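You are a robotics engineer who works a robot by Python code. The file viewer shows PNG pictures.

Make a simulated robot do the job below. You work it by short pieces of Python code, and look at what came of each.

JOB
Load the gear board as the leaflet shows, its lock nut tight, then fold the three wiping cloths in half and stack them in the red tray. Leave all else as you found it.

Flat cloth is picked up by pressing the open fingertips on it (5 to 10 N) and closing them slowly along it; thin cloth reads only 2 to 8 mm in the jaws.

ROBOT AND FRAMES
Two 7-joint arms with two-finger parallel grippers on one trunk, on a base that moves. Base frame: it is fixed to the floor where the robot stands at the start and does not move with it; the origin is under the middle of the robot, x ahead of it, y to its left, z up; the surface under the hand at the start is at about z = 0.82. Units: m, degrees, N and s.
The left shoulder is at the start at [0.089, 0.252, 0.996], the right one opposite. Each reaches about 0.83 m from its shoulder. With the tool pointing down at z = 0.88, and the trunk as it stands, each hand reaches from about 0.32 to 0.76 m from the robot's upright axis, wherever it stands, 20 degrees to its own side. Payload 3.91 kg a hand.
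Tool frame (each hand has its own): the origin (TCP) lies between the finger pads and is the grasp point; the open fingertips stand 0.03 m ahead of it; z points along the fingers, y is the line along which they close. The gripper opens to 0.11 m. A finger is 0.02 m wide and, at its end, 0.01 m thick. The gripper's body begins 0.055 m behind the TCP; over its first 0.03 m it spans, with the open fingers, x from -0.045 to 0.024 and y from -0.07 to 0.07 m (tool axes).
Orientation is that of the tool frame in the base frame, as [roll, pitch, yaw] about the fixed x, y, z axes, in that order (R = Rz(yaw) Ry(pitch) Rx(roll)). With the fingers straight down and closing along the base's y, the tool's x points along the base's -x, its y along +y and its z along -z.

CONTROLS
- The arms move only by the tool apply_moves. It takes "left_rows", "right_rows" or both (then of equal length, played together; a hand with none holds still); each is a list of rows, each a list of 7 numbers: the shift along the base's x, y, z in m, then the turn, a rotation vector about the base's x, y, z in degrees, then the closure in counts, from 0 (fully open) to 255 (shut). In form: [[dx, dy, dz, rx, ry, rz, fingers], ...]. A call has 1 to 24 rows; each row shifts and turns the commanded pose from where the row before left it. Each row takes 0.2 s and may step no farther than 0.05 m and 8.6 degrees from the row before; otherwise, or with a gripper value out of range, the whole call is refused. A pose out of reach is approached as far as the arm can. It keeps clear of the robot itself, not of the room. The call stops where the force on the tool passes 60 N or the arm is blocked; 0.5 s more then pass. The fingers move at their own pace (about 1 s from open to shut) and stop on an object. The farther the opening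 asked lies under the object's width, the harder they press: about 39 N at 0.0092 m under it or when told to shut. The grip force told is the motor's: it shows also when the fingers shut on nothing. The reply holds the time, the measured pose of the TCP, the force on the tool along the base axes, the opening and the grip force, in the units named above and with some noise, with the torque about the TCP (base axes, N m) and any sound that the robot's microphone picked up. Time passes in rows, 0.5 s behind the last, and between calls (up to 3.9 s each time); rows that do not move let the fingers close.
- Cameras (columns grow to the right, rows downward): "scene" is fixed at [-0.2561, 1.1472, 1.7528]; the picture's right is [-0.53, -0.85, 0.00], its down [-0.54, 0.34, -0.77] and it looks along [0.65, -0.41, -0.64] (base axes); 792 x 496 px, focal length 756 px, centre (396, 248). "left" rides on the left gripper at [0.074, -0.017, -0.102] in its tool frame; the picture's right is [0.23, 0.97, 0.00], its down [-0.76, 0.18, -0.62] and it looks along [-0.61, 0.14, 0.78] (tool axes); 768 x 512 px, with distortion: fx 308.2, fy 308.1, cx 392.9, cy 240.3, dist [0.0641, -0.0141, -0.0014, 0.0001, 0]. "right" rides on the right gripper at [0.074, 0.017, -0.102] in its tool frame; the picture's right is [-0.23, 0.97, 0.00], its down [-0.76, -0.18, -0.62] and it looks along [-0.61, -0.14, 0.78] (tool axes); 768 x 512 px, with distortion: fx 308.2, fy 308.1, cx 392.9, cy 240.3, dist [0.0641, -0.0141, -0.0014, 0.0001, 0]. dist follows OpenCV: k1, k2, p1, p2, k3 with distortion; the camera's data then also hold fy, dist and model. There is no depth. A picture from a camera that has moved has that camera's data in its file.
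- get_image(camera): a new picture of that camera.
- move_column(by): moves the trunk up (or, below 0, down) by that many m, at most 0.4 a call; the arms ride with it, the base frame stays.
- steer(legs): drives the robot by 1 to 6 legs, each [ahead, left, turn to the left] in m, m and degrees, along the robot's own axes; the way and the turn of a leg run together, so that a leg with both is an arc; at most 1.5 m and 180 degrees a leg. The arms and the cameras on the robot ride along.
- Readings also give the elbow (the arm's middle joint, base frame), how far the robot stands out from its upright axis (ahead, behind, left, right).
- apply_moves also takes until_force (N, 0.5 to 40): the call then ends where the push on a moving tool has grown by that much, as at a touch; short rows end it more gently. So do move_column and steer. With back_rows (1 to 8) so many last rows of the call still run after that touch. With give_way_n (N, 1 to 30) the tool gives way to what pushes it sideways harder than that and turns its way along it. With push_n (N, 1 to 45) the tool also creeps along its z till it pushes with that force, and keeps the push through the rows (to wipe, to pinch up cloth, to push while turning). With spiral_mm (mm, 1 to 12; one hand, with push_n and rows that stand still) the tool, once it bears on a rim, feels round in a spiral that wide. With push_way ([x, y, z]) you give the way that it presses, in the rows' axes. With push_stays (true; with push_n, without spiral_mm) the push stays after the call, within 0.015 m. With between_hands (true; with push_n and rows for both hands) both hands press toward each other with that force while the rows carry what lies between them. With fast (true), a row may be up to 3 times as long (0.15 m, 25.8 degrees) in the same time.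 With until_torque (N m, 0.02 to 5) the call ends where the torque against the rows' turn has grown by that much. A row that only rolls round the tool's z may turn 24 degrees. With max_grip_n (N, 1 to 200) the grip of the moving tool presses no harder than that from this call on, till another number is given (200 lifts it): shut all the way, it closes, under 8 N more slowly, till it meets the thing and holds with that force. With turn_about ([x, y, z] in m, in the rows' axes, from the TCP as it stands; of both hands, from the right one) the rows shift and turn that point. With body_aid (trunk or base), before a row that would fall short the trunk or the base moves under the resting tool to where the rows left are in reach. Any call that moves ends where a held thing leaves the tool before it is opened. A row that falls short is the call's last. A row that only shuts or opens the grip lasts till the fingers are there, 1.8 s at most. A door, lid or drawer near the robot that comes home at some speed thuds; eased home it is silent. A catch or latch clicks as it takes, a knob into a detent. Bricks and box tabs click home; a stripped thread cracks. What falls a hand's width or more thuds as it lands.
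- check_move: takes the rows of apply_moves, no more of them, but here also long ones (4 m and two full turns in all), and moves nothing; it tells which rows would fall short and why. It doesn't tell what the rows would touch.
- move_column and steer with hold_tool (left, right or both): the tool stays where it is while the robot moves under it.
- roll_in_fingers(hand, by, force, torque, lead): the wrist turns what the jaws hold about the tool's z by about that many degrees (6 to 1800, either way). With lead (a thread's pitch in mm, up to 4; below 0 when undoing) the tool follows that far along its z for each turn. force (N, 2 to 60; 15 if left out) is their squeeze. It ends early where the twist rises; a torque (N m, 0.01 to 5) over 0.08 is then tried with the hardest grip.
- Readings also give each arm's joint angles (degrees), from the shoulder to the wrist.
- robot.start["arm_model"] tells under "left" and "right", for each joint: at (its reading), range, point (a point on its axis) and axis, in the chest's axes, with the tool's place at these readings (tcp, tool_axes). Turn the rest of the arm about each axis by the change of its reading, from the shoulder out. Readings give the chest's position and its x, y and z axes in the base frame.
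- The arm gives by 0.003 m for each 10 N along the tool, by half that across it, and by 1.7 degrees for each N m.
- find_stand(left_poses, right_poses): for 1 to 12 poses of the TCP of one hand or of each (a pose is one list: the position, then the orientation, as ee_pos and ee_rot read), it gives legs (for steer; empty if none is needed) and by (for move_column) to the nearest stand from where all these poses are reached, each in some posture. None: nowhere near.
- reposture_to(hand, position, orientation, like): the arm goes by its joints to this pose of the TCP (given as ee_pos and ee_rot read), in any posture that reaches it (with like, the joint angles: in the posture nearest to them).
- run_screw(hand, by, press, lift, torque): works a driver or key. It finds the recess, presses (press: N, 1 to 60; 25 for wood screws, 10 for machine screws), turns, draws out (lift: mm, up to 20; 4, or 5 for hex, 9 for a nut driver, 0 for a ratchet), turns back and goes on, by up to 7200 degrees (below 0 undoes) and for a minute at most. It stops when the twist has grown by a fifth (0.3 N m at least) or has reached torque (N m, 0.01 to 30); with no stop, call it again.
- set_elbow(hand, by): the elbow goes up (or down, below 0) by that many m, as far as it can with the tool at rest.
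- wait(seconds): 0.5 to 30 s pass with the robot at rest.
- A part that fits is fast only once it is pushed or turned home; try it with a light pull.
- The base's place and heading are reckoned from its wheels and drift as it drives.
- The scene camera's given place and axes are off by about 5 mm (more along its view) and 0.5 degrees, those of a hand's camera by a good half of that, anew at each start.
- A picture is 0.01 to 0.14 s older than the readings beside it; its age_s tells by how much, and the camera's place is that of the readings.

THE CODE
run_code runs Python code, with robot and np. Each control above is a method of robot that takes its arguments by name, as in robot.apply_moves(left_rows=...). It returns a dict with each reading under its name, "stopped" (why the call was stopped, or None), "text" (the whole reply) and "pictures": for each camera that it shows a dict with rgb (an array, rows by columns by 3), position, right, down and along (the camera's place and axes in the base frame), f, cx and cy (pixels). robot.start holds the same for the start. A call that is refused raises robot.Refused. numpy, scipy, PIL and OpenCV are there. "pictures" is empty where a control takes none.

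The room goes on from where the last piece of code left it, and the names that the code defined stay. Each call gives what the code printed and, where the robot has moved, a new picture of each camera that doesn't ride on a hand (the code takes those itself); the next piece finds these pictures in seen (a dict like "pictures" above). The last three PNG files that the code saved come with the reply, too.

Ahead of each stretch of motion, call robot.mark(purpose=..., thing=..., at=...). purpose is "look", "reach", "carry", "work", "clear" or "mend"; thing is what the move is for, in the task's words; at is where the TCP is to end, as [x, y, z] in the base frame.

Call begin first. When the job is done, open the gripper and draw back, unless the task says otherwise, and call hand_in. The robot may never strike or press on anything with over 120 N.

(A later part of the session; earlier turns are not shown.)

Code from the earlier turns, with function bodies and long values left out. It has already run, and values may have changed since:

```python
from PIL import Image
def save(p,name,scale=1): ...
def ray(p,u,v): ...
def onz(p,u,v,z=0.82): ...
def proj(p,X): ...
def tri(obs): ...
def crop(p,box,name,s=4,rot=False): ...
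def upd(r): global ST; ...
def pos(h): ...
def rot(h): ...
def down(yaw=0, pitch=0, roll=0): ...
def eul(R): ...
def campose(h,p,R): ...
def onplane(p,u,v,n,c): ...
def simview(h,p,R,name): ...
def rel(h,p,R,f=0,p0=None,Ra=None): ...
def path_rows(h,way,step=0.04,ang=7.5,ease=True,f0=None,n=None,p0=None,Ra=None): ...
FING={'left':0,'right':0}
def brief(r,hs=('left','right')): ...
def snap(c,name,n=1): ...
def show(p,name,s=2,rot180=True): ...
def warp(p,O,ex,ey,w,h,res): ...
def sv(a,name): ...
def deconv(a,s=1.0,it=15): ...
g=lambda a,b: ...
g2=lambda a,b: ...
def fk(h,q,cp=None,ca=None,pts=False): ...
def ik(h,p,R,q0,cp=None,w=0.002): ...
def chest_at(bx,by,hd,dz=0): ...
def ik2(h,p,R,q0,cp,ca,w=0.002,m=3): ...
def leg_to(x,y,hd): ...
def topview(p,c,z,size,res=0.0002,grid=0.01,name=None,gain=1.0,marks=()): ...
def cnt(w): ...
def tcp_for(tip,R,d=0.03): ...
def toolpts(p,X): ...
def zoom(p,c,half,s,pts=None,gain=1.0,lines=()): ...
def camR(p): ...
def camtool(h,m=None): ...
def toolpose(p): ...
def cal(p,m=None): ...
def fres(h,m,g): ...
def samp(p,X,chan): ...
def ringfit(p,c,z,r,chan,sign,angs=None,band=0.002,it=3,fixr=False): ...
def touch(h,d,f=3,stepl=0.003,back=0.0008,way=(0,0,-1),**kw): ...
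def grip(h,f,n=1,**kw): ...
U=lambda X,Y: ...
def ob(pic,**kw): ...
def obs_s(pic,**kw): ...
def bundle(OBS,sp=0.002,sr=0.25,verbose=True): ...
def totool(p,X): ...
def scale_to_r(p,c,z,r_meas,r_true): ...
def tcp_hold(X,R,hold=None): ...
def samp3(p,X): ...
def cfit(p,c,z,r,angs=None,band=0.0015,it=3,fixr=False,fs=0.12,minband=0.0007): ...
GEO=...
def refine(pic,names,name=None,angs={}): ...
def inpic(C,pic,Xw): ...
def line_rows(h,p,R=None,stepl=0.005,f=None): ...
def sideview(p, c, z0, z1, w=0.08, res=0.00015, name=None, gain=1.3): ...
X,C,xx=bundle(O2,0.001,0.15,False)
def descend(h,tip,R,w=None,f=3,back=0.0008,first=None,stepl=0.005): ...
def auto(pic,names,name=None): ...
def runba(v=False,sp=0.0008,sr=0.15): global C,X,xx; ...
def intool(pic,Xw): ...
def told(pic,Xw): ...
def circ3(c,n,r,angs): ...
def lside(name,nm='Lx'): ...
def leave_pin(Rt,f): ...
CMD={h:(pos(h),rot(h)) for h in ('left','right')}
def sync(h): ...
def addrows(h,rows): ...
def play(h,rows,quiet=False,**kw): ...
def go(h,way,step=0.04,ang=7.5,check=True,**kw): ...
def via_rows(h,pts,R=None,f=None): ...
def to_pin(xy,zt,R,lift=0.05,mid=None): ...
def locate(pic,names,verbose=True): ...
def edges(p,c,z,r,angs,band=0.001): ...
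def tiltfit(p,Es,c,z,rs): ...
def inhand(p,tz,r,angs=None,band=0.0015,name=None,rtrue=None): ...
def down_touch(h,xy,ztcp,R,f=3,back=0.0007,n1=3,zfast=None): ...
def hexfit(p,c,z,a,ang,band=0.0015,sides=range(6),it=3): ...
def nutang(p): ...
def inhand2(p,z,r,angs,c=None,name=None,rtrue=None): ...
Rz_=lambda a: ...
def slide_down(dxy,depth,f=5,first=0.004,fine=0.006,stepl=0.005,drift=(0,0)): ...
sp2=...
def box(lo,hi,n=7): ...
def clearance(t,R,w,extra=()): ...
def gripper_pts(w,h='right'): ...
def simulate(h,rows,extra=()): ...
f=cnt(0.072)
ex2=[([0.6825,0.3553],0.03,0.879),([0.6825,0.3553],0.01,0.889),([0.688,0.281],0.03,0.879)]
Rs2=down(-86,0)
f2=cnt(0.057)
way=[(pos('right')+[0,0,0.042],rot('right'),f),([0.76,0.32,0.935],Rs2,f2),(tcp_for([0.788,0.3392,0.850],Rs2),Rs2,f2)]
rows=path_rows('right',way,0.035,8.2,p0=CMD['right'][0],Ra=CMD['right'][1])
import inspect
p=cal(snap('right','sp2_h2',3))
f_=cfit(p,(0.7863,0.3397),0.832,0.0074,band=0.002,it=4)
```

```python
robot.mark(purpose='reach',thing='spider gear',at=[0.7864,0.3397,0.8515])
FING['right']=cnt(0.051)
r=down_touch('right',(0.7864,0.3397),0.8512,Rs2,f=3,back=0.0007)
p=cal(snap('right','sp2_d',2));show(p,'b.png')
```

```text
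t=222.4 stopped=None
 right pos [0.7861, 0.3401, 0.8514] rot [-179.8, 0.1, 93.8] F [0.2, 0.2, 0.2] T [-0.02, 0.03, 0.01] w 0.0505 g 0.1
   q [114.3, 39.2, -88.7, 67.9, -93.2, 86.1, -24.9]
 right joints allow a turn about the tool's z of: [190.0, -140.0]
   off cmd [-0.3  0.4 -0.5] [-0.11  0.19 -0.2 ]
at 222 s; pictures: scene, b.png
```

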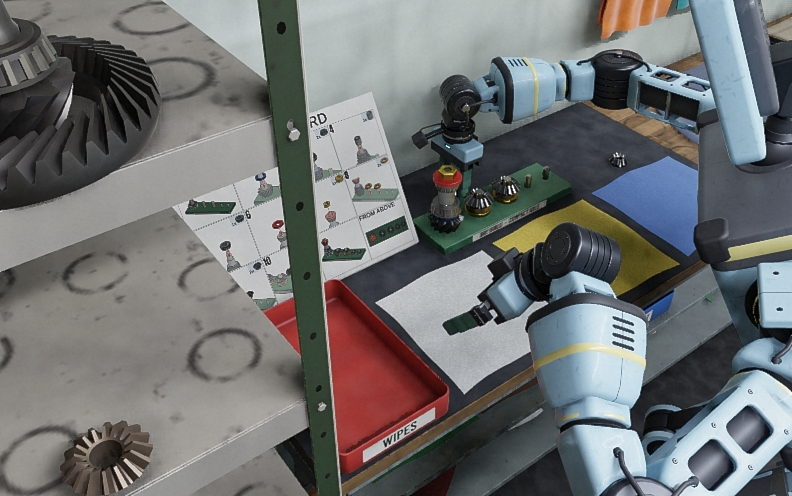

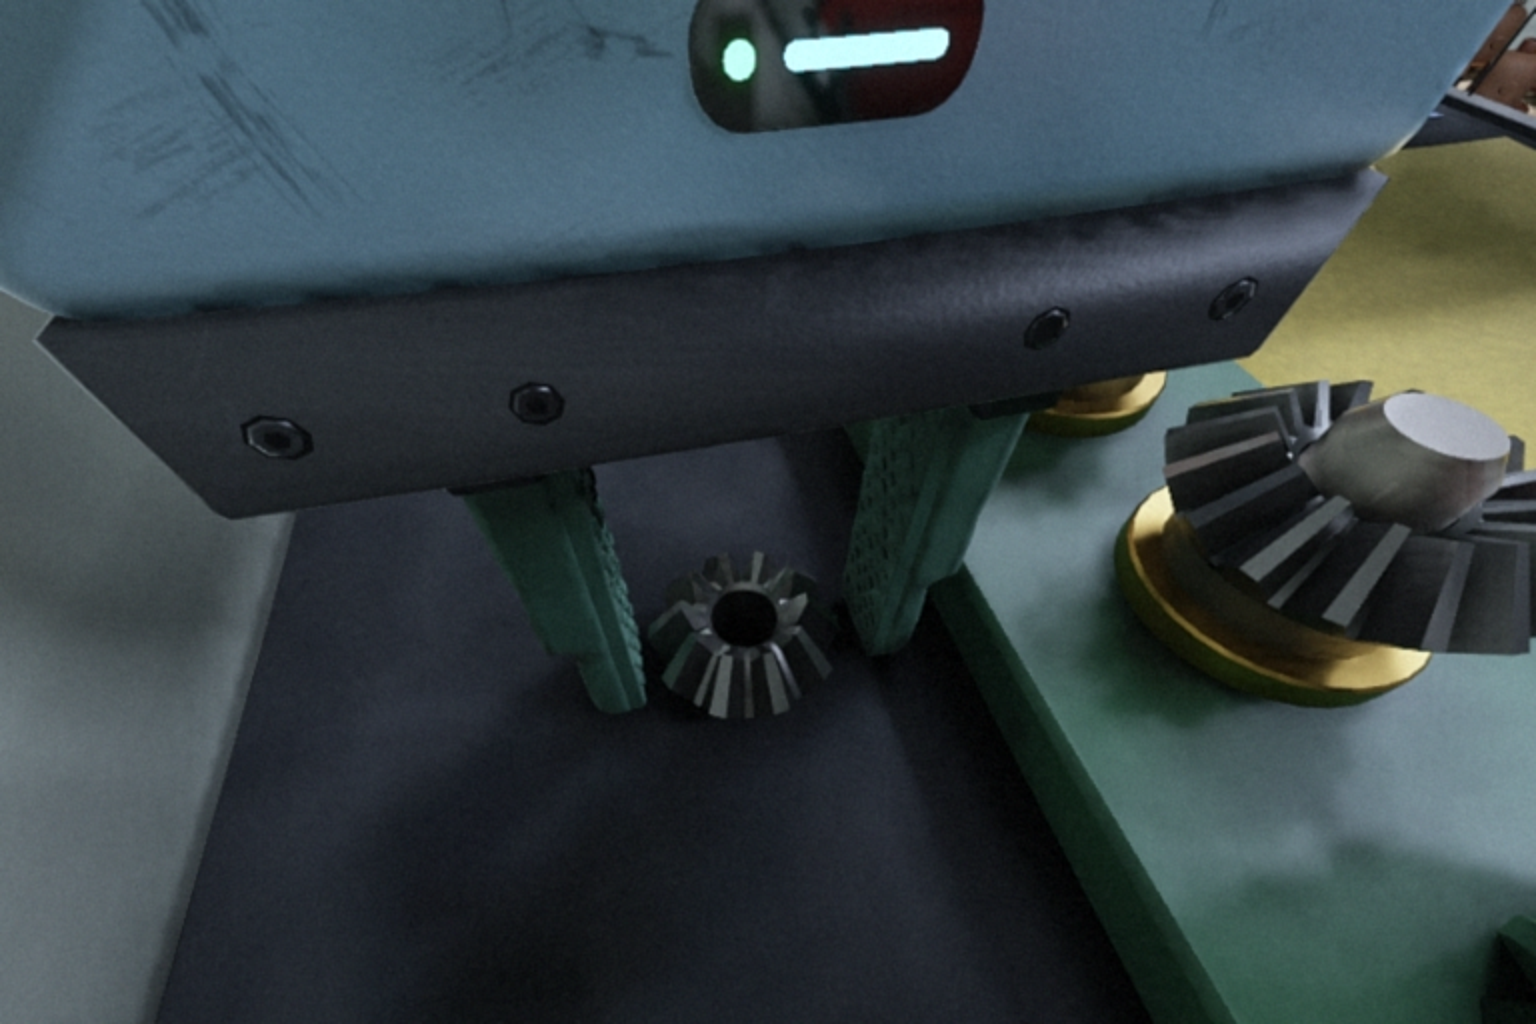

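```python
r=grip('right',cnt(0.030),1)
p=cal(snap('right','sp2_g',3));show(p,'b.png')
# bore height by triangulation of hover and gripped pictures
h=inhand2(p,0.832,0.0075,None,c=(0.7864,0.3397),name='a.png')
```

```text
t=223.0 stopped=None
 right pos [0.7861, 0.3401, 0.8515] rot [-179.8, 0.1, 93.8] F [0.1, -0.2, -0.1] T [0.01, 0.01, 0.01] w 0.0429 g 39.1
   q [114.3, 39.2, -88.7, 67.9, -93.2, 86.1, -24.9]
 right joints allow a turn about the tool's z of: [190.0, -140.0]
   off cmd [-0.3  0.4 -0.4] [-0.11  0.19 -0.2 ]
fit [0.7852 0.3391 0.0075 0.    ] world [0.7852 0.3391 0.832 ] in tool [-0.0008  0.0002  0.0192]
at 223 s; pictures: scene, b.png, a.png
```

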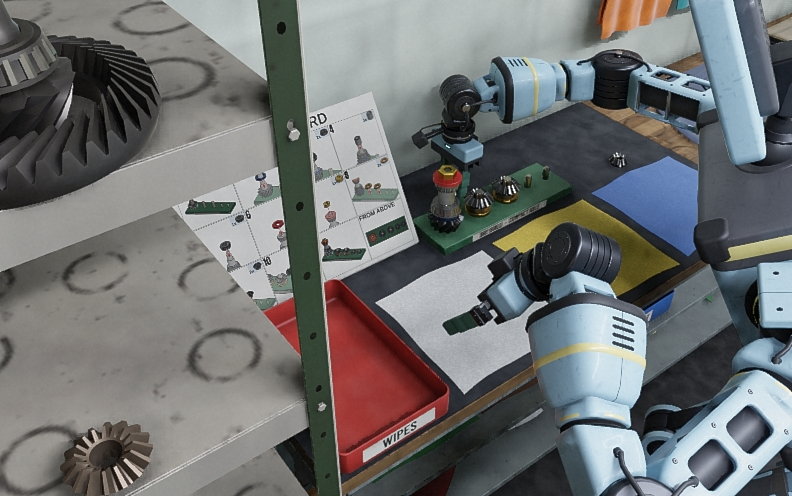

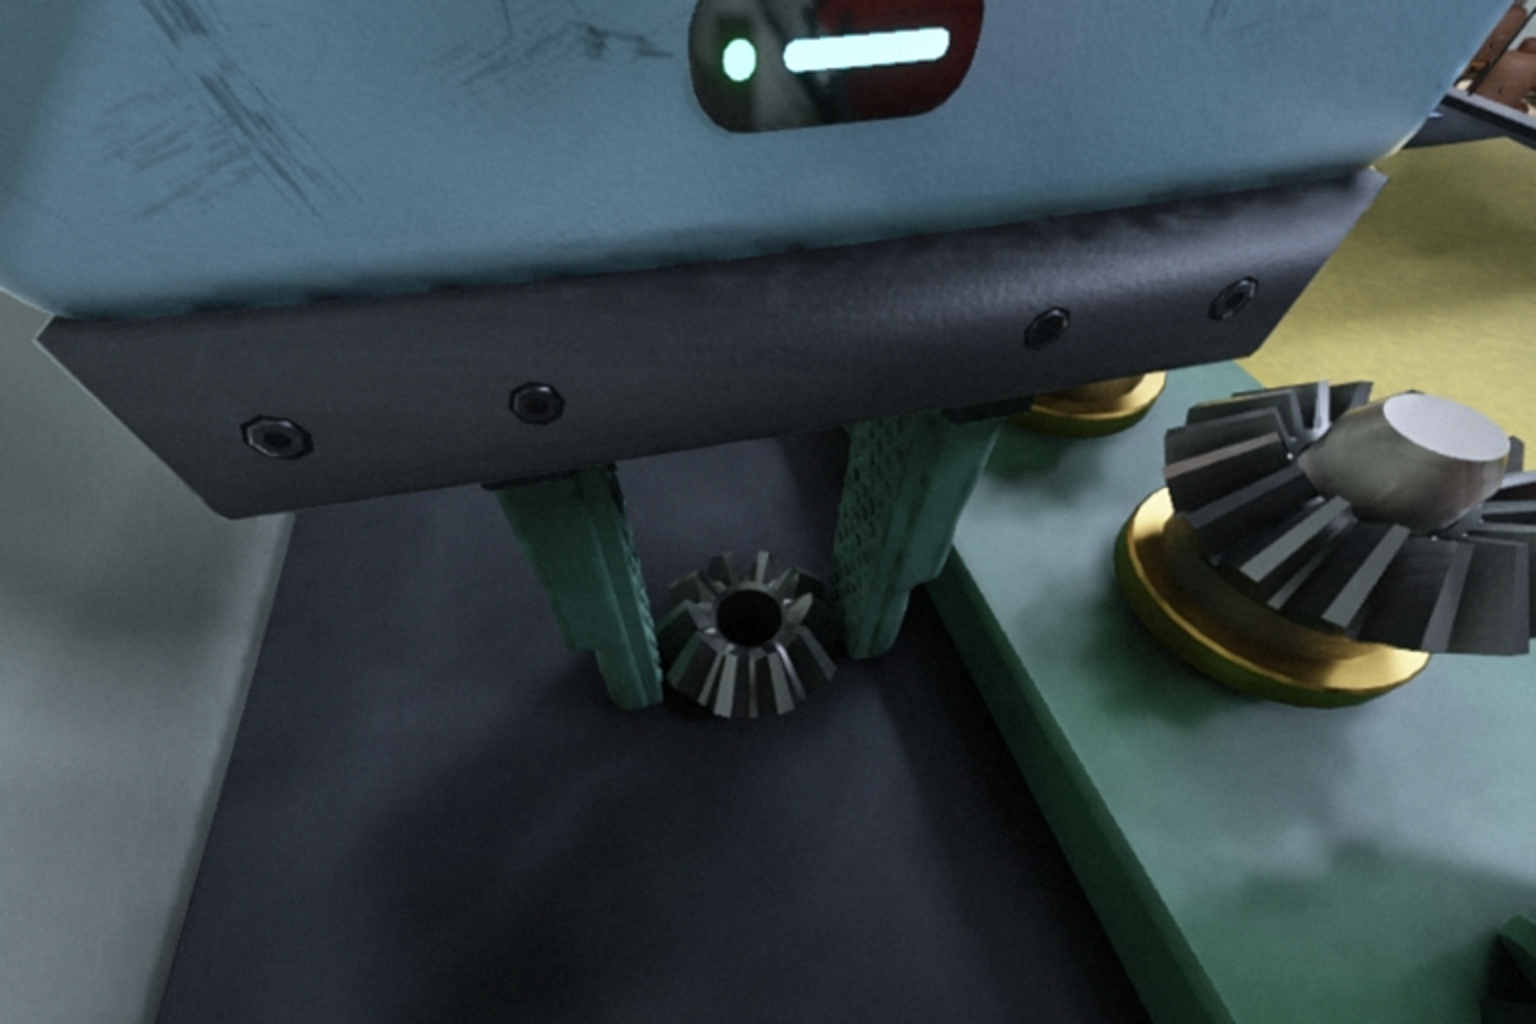

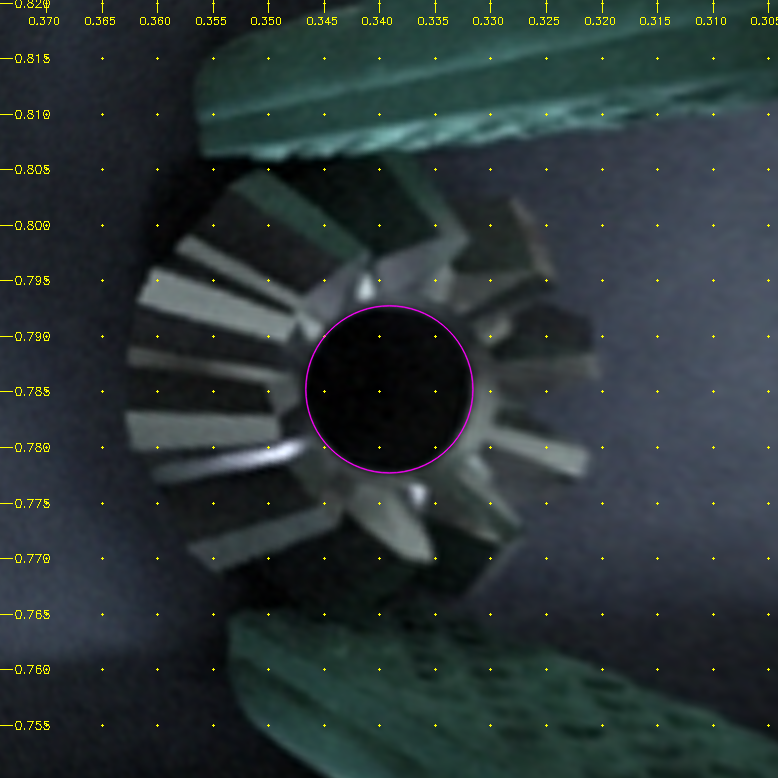

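```python
pa=cal('sp2_h2');pb=cal('sp2_d')
fa=cfit(pa,(0.7864,0.3397),0.832,0.0075,band=0.002,it=4);fb=cfit(pb,(0.7864,0.3397),0.832,0.0075,band=0.002,it=4);print(fa,fb)
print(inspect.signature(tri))
HOLD=np.array([-0.0003,0.0001,0.0192])
t3=tcp_hold([0.6915,0.2187,0.871+0.006+0.012],Rs2);print(t3)
F=FING['right']
way=[((0.785,0.330,0.875),Rs2,F),((0.770,0.275,0.907),Rs2,F),((0.730,0.228,0.914),Rs2,F),(t3,Rs2,F)]
rows=path_rows('right',way,0.03,7.5,p0=CMD['right'][0],Ra=CMD['right'][1])
simulate('right',rows,extra=[((0.6825,0.3553),0.031,0.888),((0.6878,0.282),0.031,0.888)])
print(robot.check_move(right_rows=rows)['text'])
robot.mark(purpose='carry',thing='spider gear',at=[float(x) for x in t3])
r=play('right',rows)
p=cal(snap('right','sp2_p',3));show(p,'b.png')
```

```text
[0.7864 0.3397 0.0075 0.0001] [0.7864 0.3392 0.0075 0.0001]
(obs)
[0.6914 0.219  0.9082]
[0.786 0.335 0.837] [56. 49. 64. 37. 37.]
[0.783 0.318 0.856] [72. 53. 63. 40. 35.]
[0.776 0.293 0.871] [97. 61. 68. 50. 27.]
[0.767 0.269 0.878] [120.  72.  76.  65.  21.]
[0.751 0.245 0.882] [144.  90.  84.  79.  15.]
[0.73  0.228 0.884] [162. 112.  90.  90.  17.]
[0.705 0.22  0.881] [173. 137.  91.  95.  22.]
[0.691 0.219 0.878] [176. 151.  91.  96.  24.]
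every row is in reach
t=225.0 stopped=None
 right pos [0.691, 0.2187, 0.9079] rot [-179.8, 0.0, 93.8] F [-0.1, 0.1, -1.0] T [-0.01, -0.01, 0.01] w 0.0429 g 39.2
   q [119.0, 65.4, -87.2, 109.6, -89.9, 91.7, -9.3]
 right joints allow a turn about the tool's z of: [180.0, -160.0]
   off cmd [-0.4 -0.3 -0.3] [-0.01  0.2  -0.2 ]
at 225 s; pictures: scene, b.png
```

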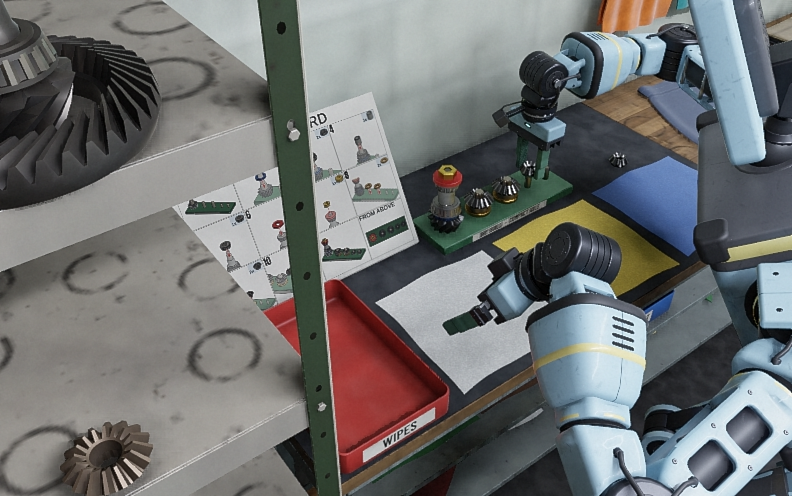

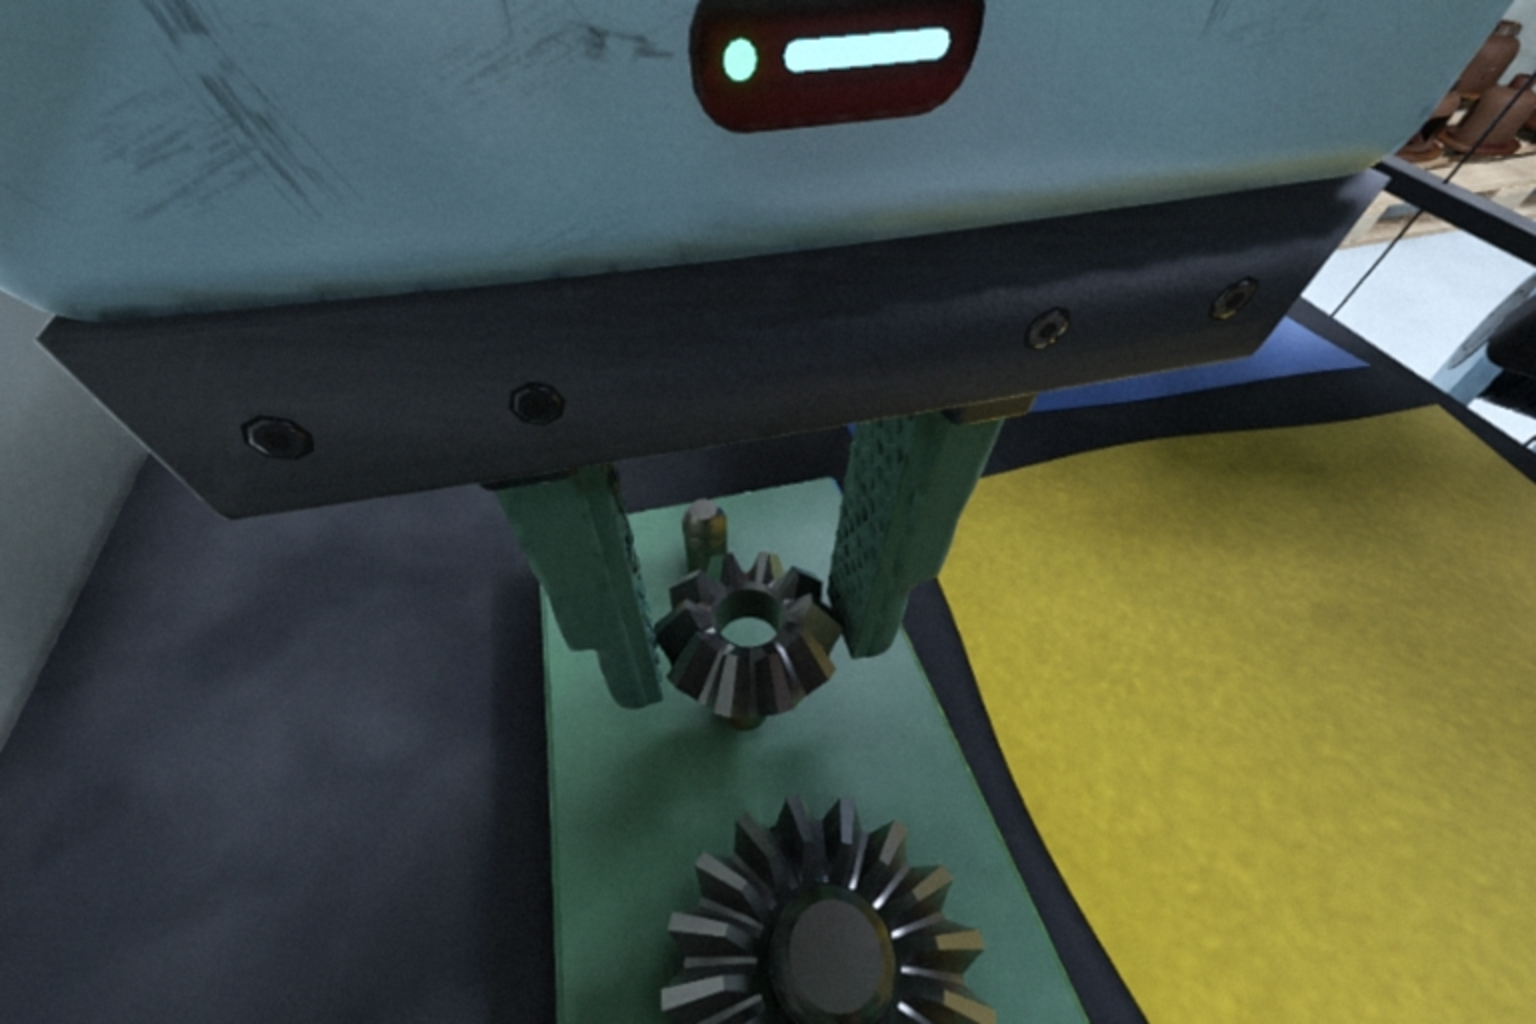

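```python
print(GEO)
T=locate('sp2_p',['p2','p4'])
c3=T(X['p3']);print('p3',c3,'p4',T(X['p4']),'p2',T(X['p2']))
zb=(p['tcp']+p['R'].apply([0,0,0.0192]))[2]
h=inhand2(p,zb,0.0075,None,c=p['tcp'][:2])
bore=p['tcp']+p['R'].apply(h);print('bore',bore,'diff',(c3-bore)[:2]*1000)
topview(p,(0.6915,0.2187),0.8415,0.05,0.00007,0.005,'a.png',2.0,[(c3[0],c3[1],0.0065)])
topview(p,(0.695,0.167),0.8709,0.03,0.00005,0.005,'b.png',1.6,[(T(X['p4'])[0],T(X['p4'])[1],0.0041)])
```

```text
{'p1': (0.888, 0.0076), 'p2': (0.888, 0.0076), 'p3': (0.871, 0.0041), 'p4': (0.871, 0.0041), 'pin': (0.969, 0.006), 'gold2': (0.8285, 0.026), 'gold1': (0.8285, 0.026), 'red': (0.827, 0.0266), 'spacer': (0.8495, 0.0159), 'bearL': (0.841, 0.0155)}
   p2 [0.6872 0.2819 0.0075 0.    ]
   p4 [0.6956 0.1685 0.0041 0.0001]
  corr [-0.0001  0.0003 -0.0006  0.0723 -0.0167  0.3114] res [ 0.3 -0.1 -0.6  0.3]
p3 [0.6916 0.2193 0.87  ] p4 [0.6954 0.1677 0.8701] p2 [0.6871 0.2818 0.8875]
fit [0.6903 0.2178 0.0076 0.0001] world [0.6903 0.2178 0.8885] in tool [-0.0007  0.0002  0.0192]
bore [0.6903 0.2178 0.8885] diff [1.3281 1.4715]
at 225 s; pictures: a.png, b.png
```

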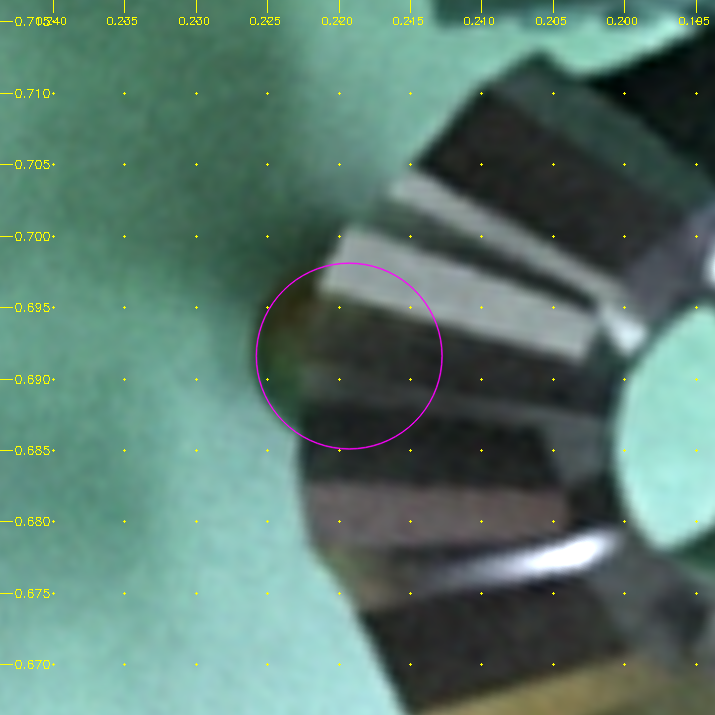

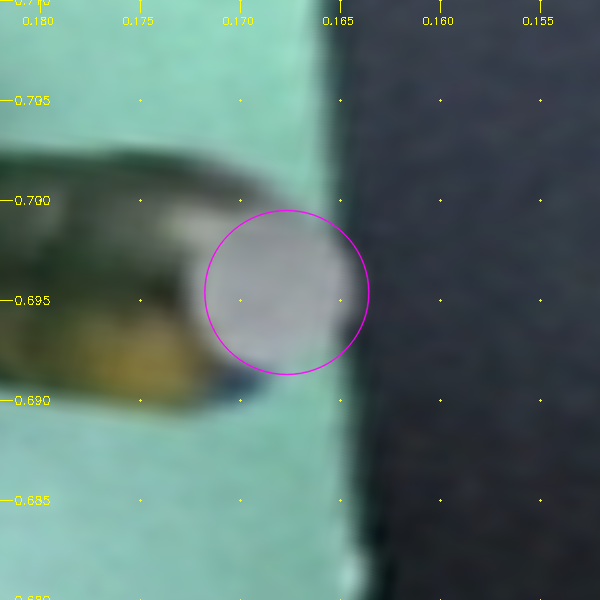

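```python
robot.mark(purpose='carry',thing='spider gear',at=[0.6927,0.2204,0.8725])
r=slide_down((0.0013,0.0014),0.0365,f=4)
p=cal(snap('right','sp2_s',3));show(p,'b.png')
```

```text
t=226.6 stopped=stopped in row 6 (right hand): the force on the tool changed by as much as was asked; the commanded pose now lies on the row's line, as far along as the tool got
 right pos [0.6921, 0.2201, 0.8954] rot [-179.8, 0.1, 93.8] F [-0.1, -0.7, -1.1] T [-0.02, 0.04, 0.01] w 0.0429 g 38.8
   q [117.5, 65.1, -87.5, 109.1, -91.0, 90.4, -9.5]
 right joints allow a turn about the tool's z of: [180.0, -160.0] | stopped in row 6 (right hand): the force on the tool changed by as much as was asked; the commanded pose now lies on the row's line, as far along as the tool got
   off cmd [0. 0. 0.] [0. 0. 0.]
at 227 s; pictures: scene, b.png
```

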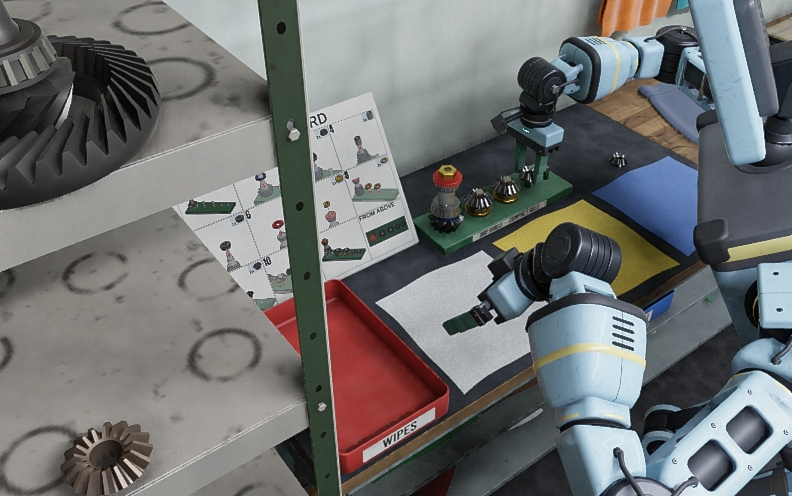

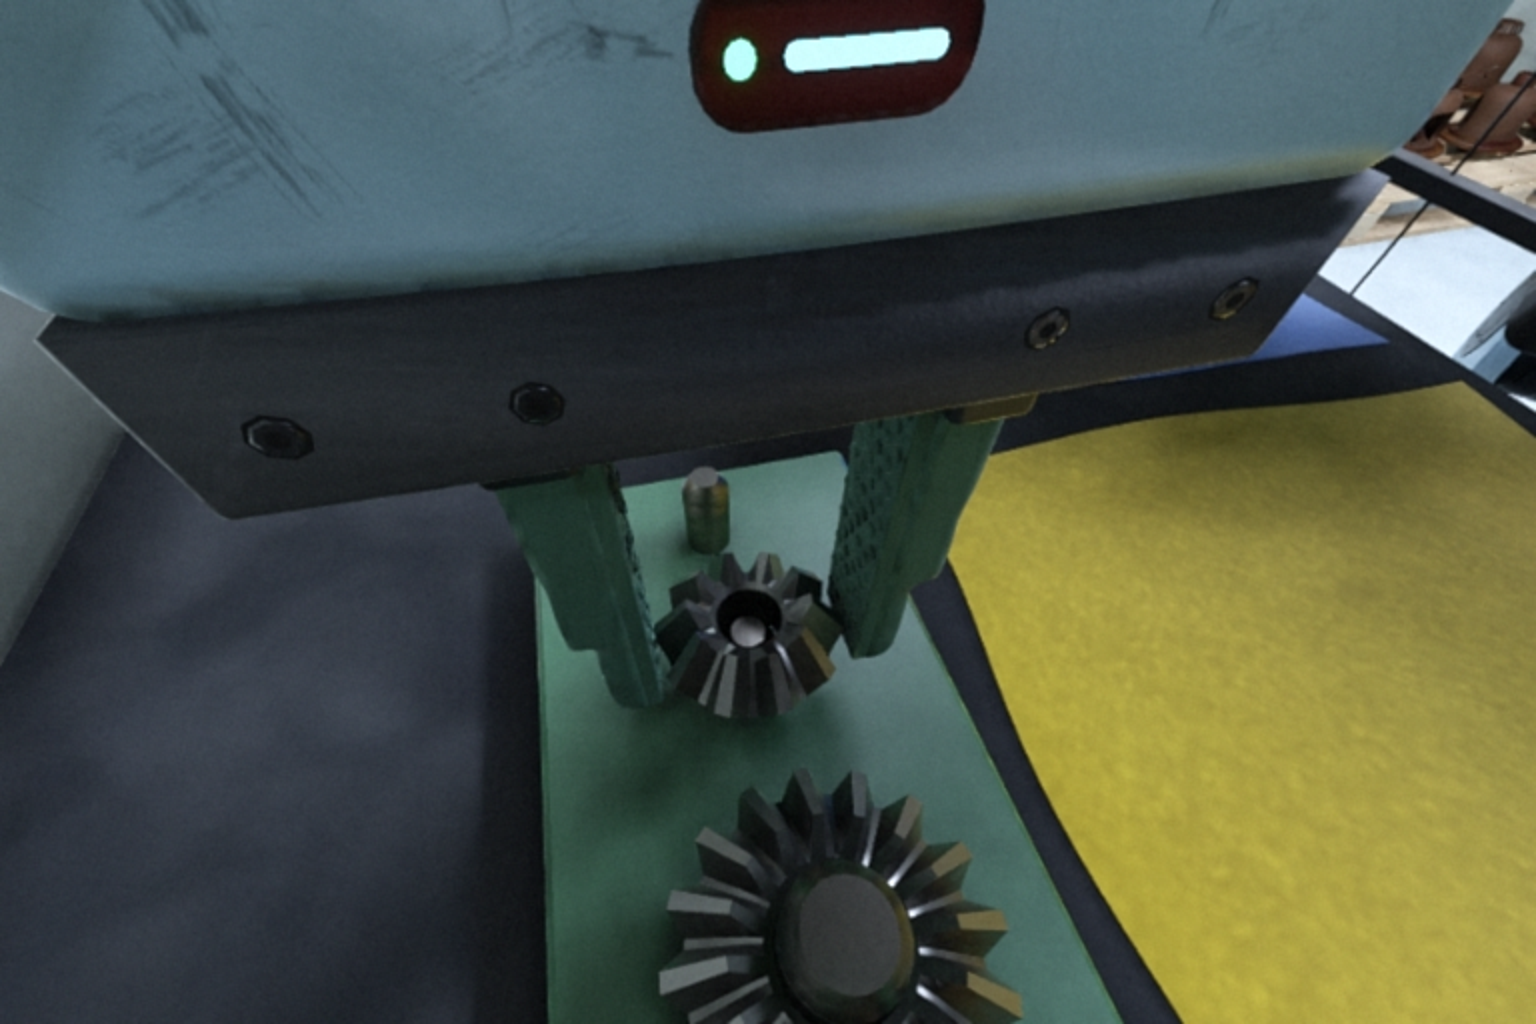

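```python
T=locate('sp2_s',['p2','p4'])
c3=T(X['p3']);print('p3',c3)
zb=(p['tcp']+p['R'].apply([0,0,0.0192]))[2]
h=inhand2(p,zb,0.0075,None,c=p['tcp'][:2])
bore=p['tcp']+p['R'].apply(h);print('bore',bore,'diff',(c3-bore)[:2]*1000)
f3=cfit(p,c3[:2],c3[2],0.0041,np.r_[np.arange(160,380,4)],band=0.001,it=4,fixr=True);print(f3,(f3[:2]-bore[:2])*1000)
topview(p,c3[:2],c3[2],0.03,0.00005,0.005,'a.png',2.0,[f3[:3]])
```

```text
p2 [0.6873 0.2819 0.0075 0.    ]
   p4 [0.6958 0.1689 0.004  0.0001]
  corr [-0.      0.0003 -0.0008  0.0871 -0.0206  0.3625] res [ 0.3 -0.1 -0.6  0.3]
p3 [0.6917 0.2193 0.8698]
fit [0.6916 0.2193 0.0075 0.    ] world [0.6916 0.2193 0.876 ] in tool [-0.0008  0.0002  0.0192]
bore [0.6916 0.2193 0.876 ] diff [0.1593 0.0683]
[0.6919 0.2194 0.0041 0.0001] [0.2896 0.1366]
at 227 s; pictures: a.png
```

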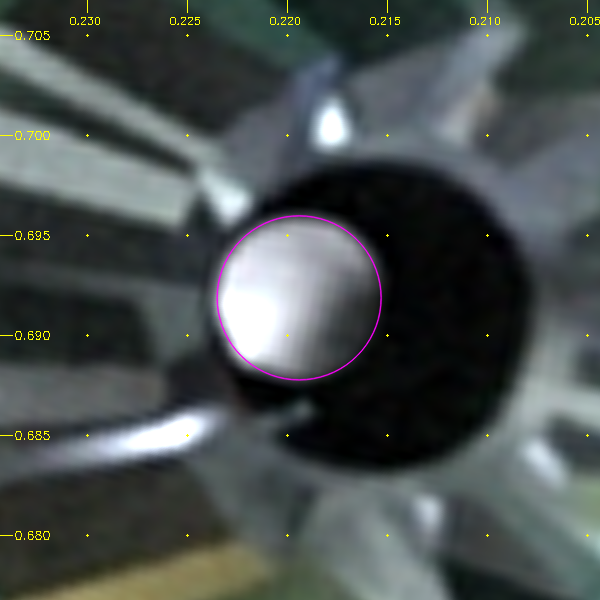

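```python
r=slide_down((0.0002,-0.0006),0.024,f=7,first=0.002)
p=cal(snap('right','sp2_s2',3));show(p,'b.png')
```

```text
t=228.8 stopped=None
 right pos [0.693, 0.2194, 0.8731] rot [-179.8, 0.0, 93.8] F [-0.2, -0.2, 2.3] T [0.03, 0.01, 0.02] w 0.0429 g 38.8
   q [114.9, 65.1, -88.3, 108.8, -93.0, 87.7, -9.8]
 right joints allow a turn about the tool's z of: [180.0, -160.0]
   off cmd [ 0.7 -0.1  1.7] [ 0.1   0.01 -0.  ]
at 229 s; pictures: scene, b.png
```

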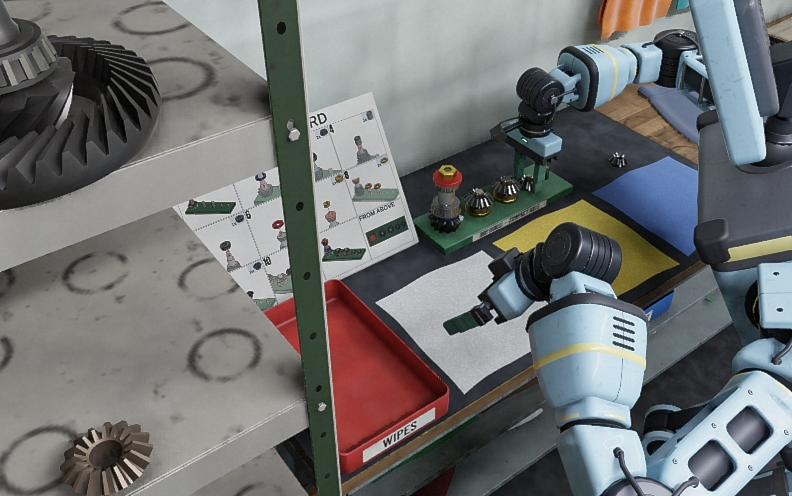

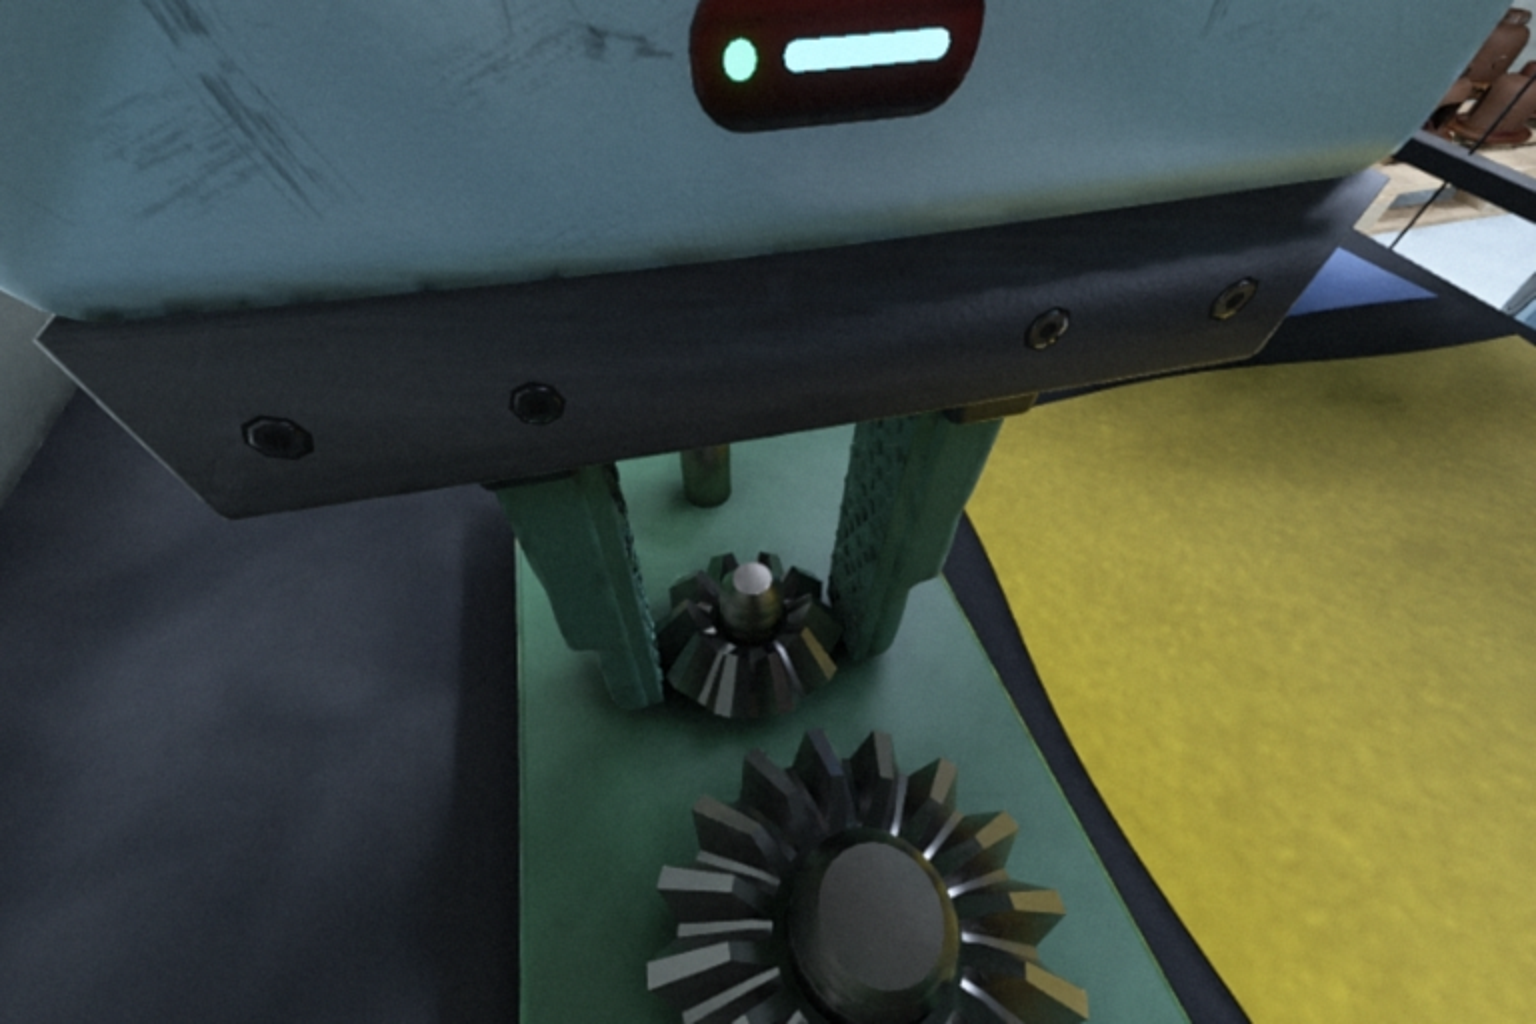

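```python
s=snap('scene','s_sp',3)
zoom_=Image.fromarray(s['rgb']).crop((590,135,650,185)).resize((720,600),Image.BICUBIC);zoom_.save('a.png')
print(onz(s,618,160,0.83), 'p4 by scene', onz(s,547,169,0.871))
F=cnt(0.056)
t1=np.array([0.671,-0.033,0.880])
way=[((0.693,0.217,0.893),Rs2,F),((0.691,0.180,0.917),Rs2,F),((0.680,0.06,0.915),Rs2,F),(t1,Rs2,F)]
rows=path_rows('right',way,0.04,7.5,p0=CMD['right'][0]+[0,0,0.002],Ra=CMD['right'][1],f0=F)
rows=[[0,0,0.002,0,0,0,F]]+rows
print(robot.check_move(right_rows=rows)['text'])
simulate('right',rows,extra=[((0.6955,0.168),0.007,0.871),((0.6917,0.2193),0.022,0.86)])
```

```text
[ 0.6851 -0.0312  0.83  ] p4 by scene [0.6976 0.1721 0.871 ]
every row is in reach
[0.692 0.219 0.843] [170. 149.  83.  42.   6.]
[0.693 0.217 0.863] [175. 149.  88.  41.   6.]
[0.692 0.189 0.886] [206. 152. 121.  25.  28.]
[0.689 0.155 0.887] [240. 157. 154.  21.  45.]
[0.686 0.119 0.886] [275. 162. 188.  37.  74.]
[0.682 0.083 0.886] [312. 168. 223.  69. 107.]
[0.679 0.048 0.884] [346. 173. 257. 103. 140.]
[0.676 0.014 0.874] [378. 179. 288. 123. 146.]
[ 0.672 -0.018  0.858] [410. 184. 320. 121. 152.]
[ 0.671 -0.033  0.85 ] [423. 186. 334. 123. 157.]
at 229 s; pictures: scene, a.png
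```

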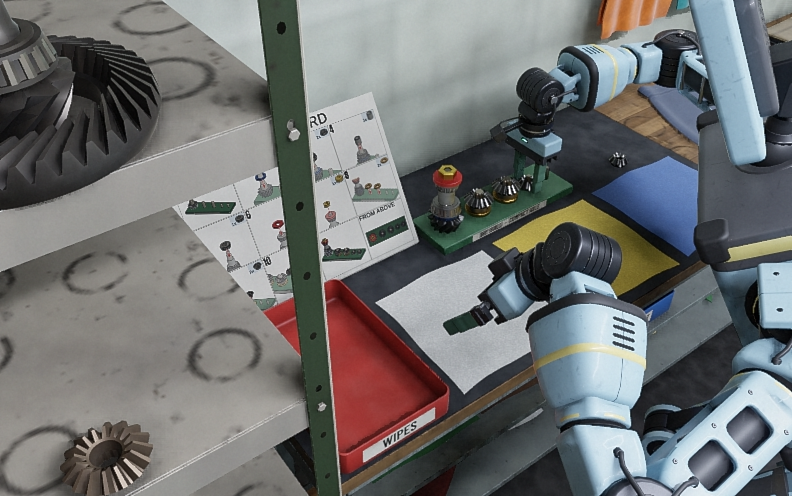

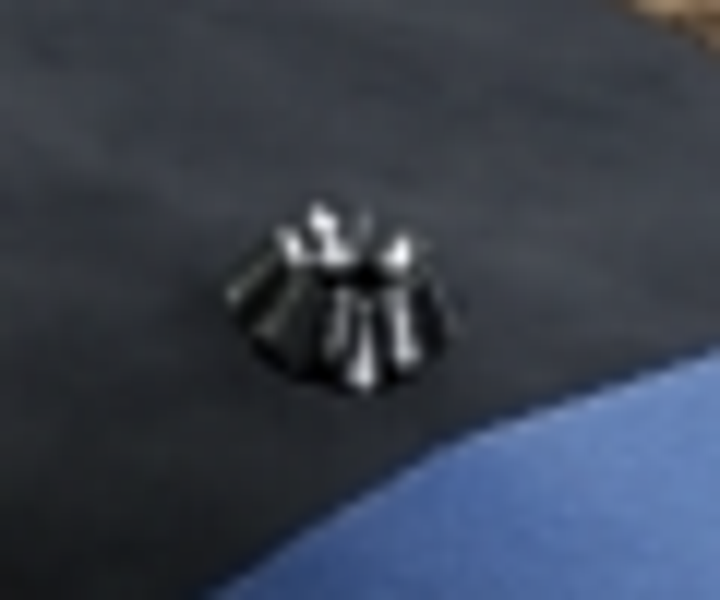

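```python
robot.mark(purpose='clear',thing='spider gear',at=[0.693,0.219,0.875])
r=play('right',[[0,0,0.0,0,0,0,F]],quiet=True)
robot.mark(purpose='reach',thing='spider gear',at=[0.671,-0.033,0.880])
rows=path_rows('right',way,0.04,7.5,p0=CMD['right'][0],Ra=CMD['right'][1],f0=F)
r=play('right',rows)
p=cal(snap('right','sp1_h',3));show(p,'b.png')
f_=cfit(p,(0.671,-0.033),0.832,0.0075,band=0.003,it=5);print(f_)
topview(p,f_[:2],0.832,0.11,0.00015,0.005,'a.png',1.4,[f_[:3]])
```

```text
t=231.7 stopped=None
 right pos [0.6716, -0.0328, 0.8796] rot [179.9, -0.3, 94.3] F [0.1, 0.1, -0.2] T [-0.01, 0.0, 0.01] w 0.0557 g 0.1
   q [116.6, 108.2, -91.6, 122.7, -91.6, 84.8, -39.4]
 right joints allow a turn about the tool's z of: [210.0, -130.0]
   off cmd [ 0.6  0.2 -0.4] [ 0.31 -0.08  0.3 ]
[ 0.6725 -0.0323  0.0077  0.0001]
at 232 s; pictures: scene, b.png, a.png
```

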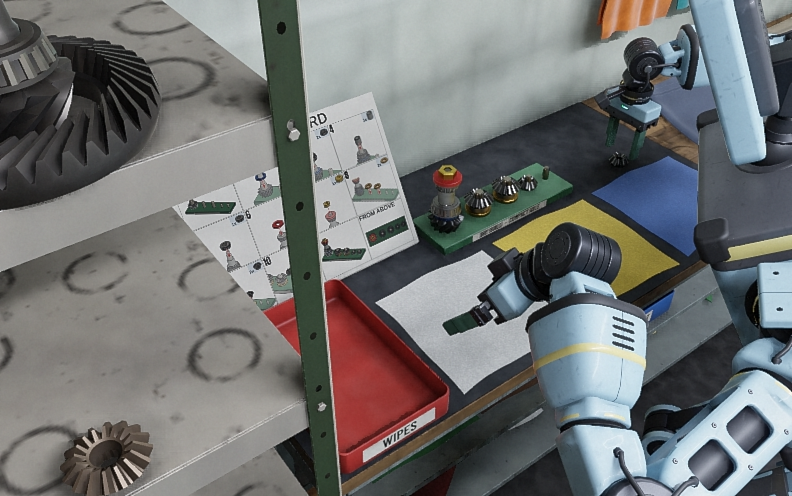

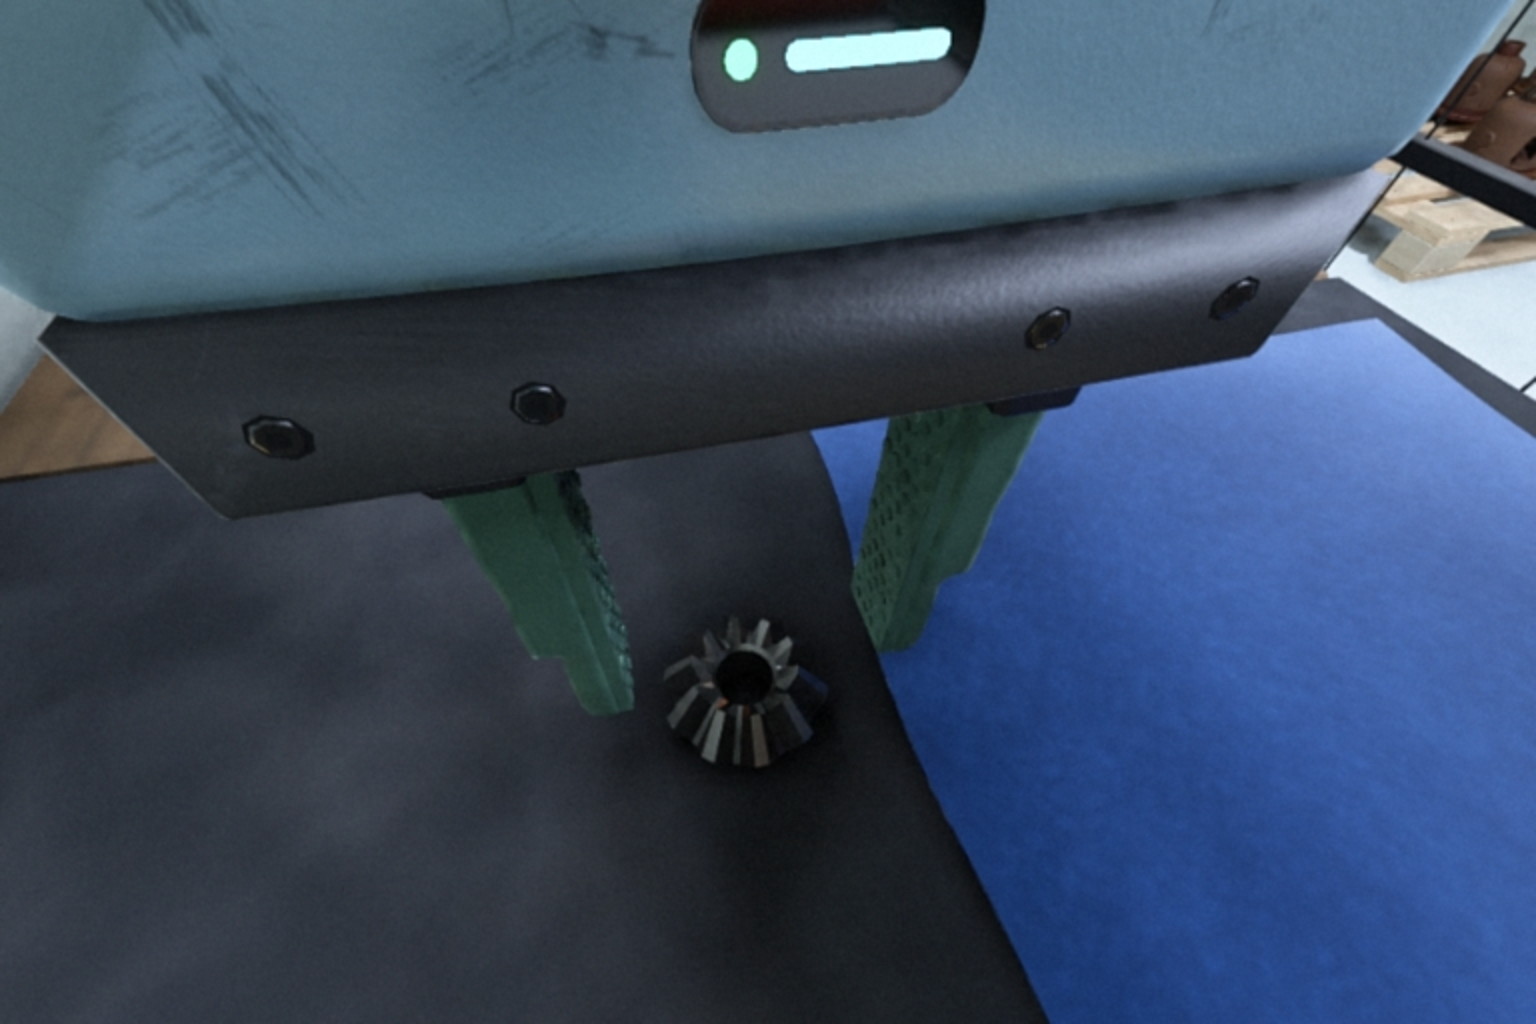

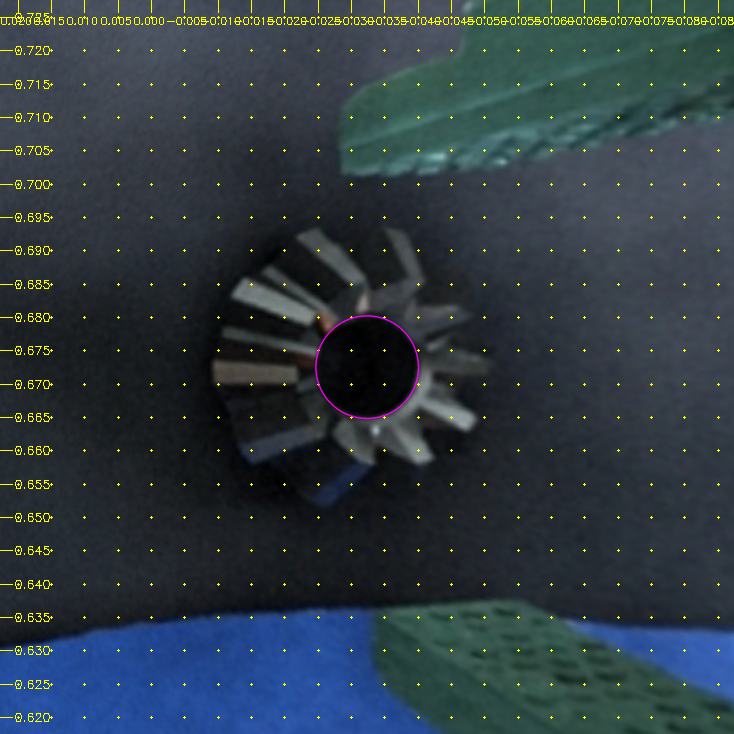

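```python
robot.mark(purpose='reach',thing='spider gear',at=[0.672,-0.032,0.852])
FING['right']=cnt(0.051)
r=down_touch('right',(0.6720,-0.0318),0.8515,Rs2,f=2.5,back=0.0007)
pb=cal(snap('right','sp1_d',3));show(pb,'b.png')
for z in (0.830,0.832,0.834,0.836):
    print(z,cfit(cal('sp1_h'),(0.6725,-0.0323),z,0.0076,band=0.002,it=4),cfit(pb,(0.6725,-0.0323),z,0.0076,band=0.002,it=4))
```

```text
t=233.6 stopped=None
 right pos [0.6727, -0.0311, 0.8522] rot [179.9, -0.3, 94.3] F [0.0, 0.2, 0.1] T [-0.03, -0.01, 0.01] w 0.0508 g 0.0
   q [114.0, 107.1, -94.7, 122.0, -94.0, 79.7, -38.9]
 right joints allow a turn about the tool's z of: [210.0, -130.0]
   off cmd [0.7 0.7 0. ] [ 0.31 -0.08  0.3 ]
0.83 [ 0.6724 -0.0333  0.0078  0.0001] [ 0.6725 -0.034   0.0077  0.0001]
0.832 [ 0.6725 -0.0323  0.0077  0.0001] [ 0.6727 -0.0328  0.0076  0.0001]
0.834 [ 0.6727 -0.0314  0.0076  0.0001] [ 0.6729 -0.0317  0.0075  0.0001]
0.836 [ 0.6728 -0.0305  0.0075  0.0001] [ 0.673  -0.0305  0.0074  0.0001]
at 234 s; pictures: scene, b.png
```

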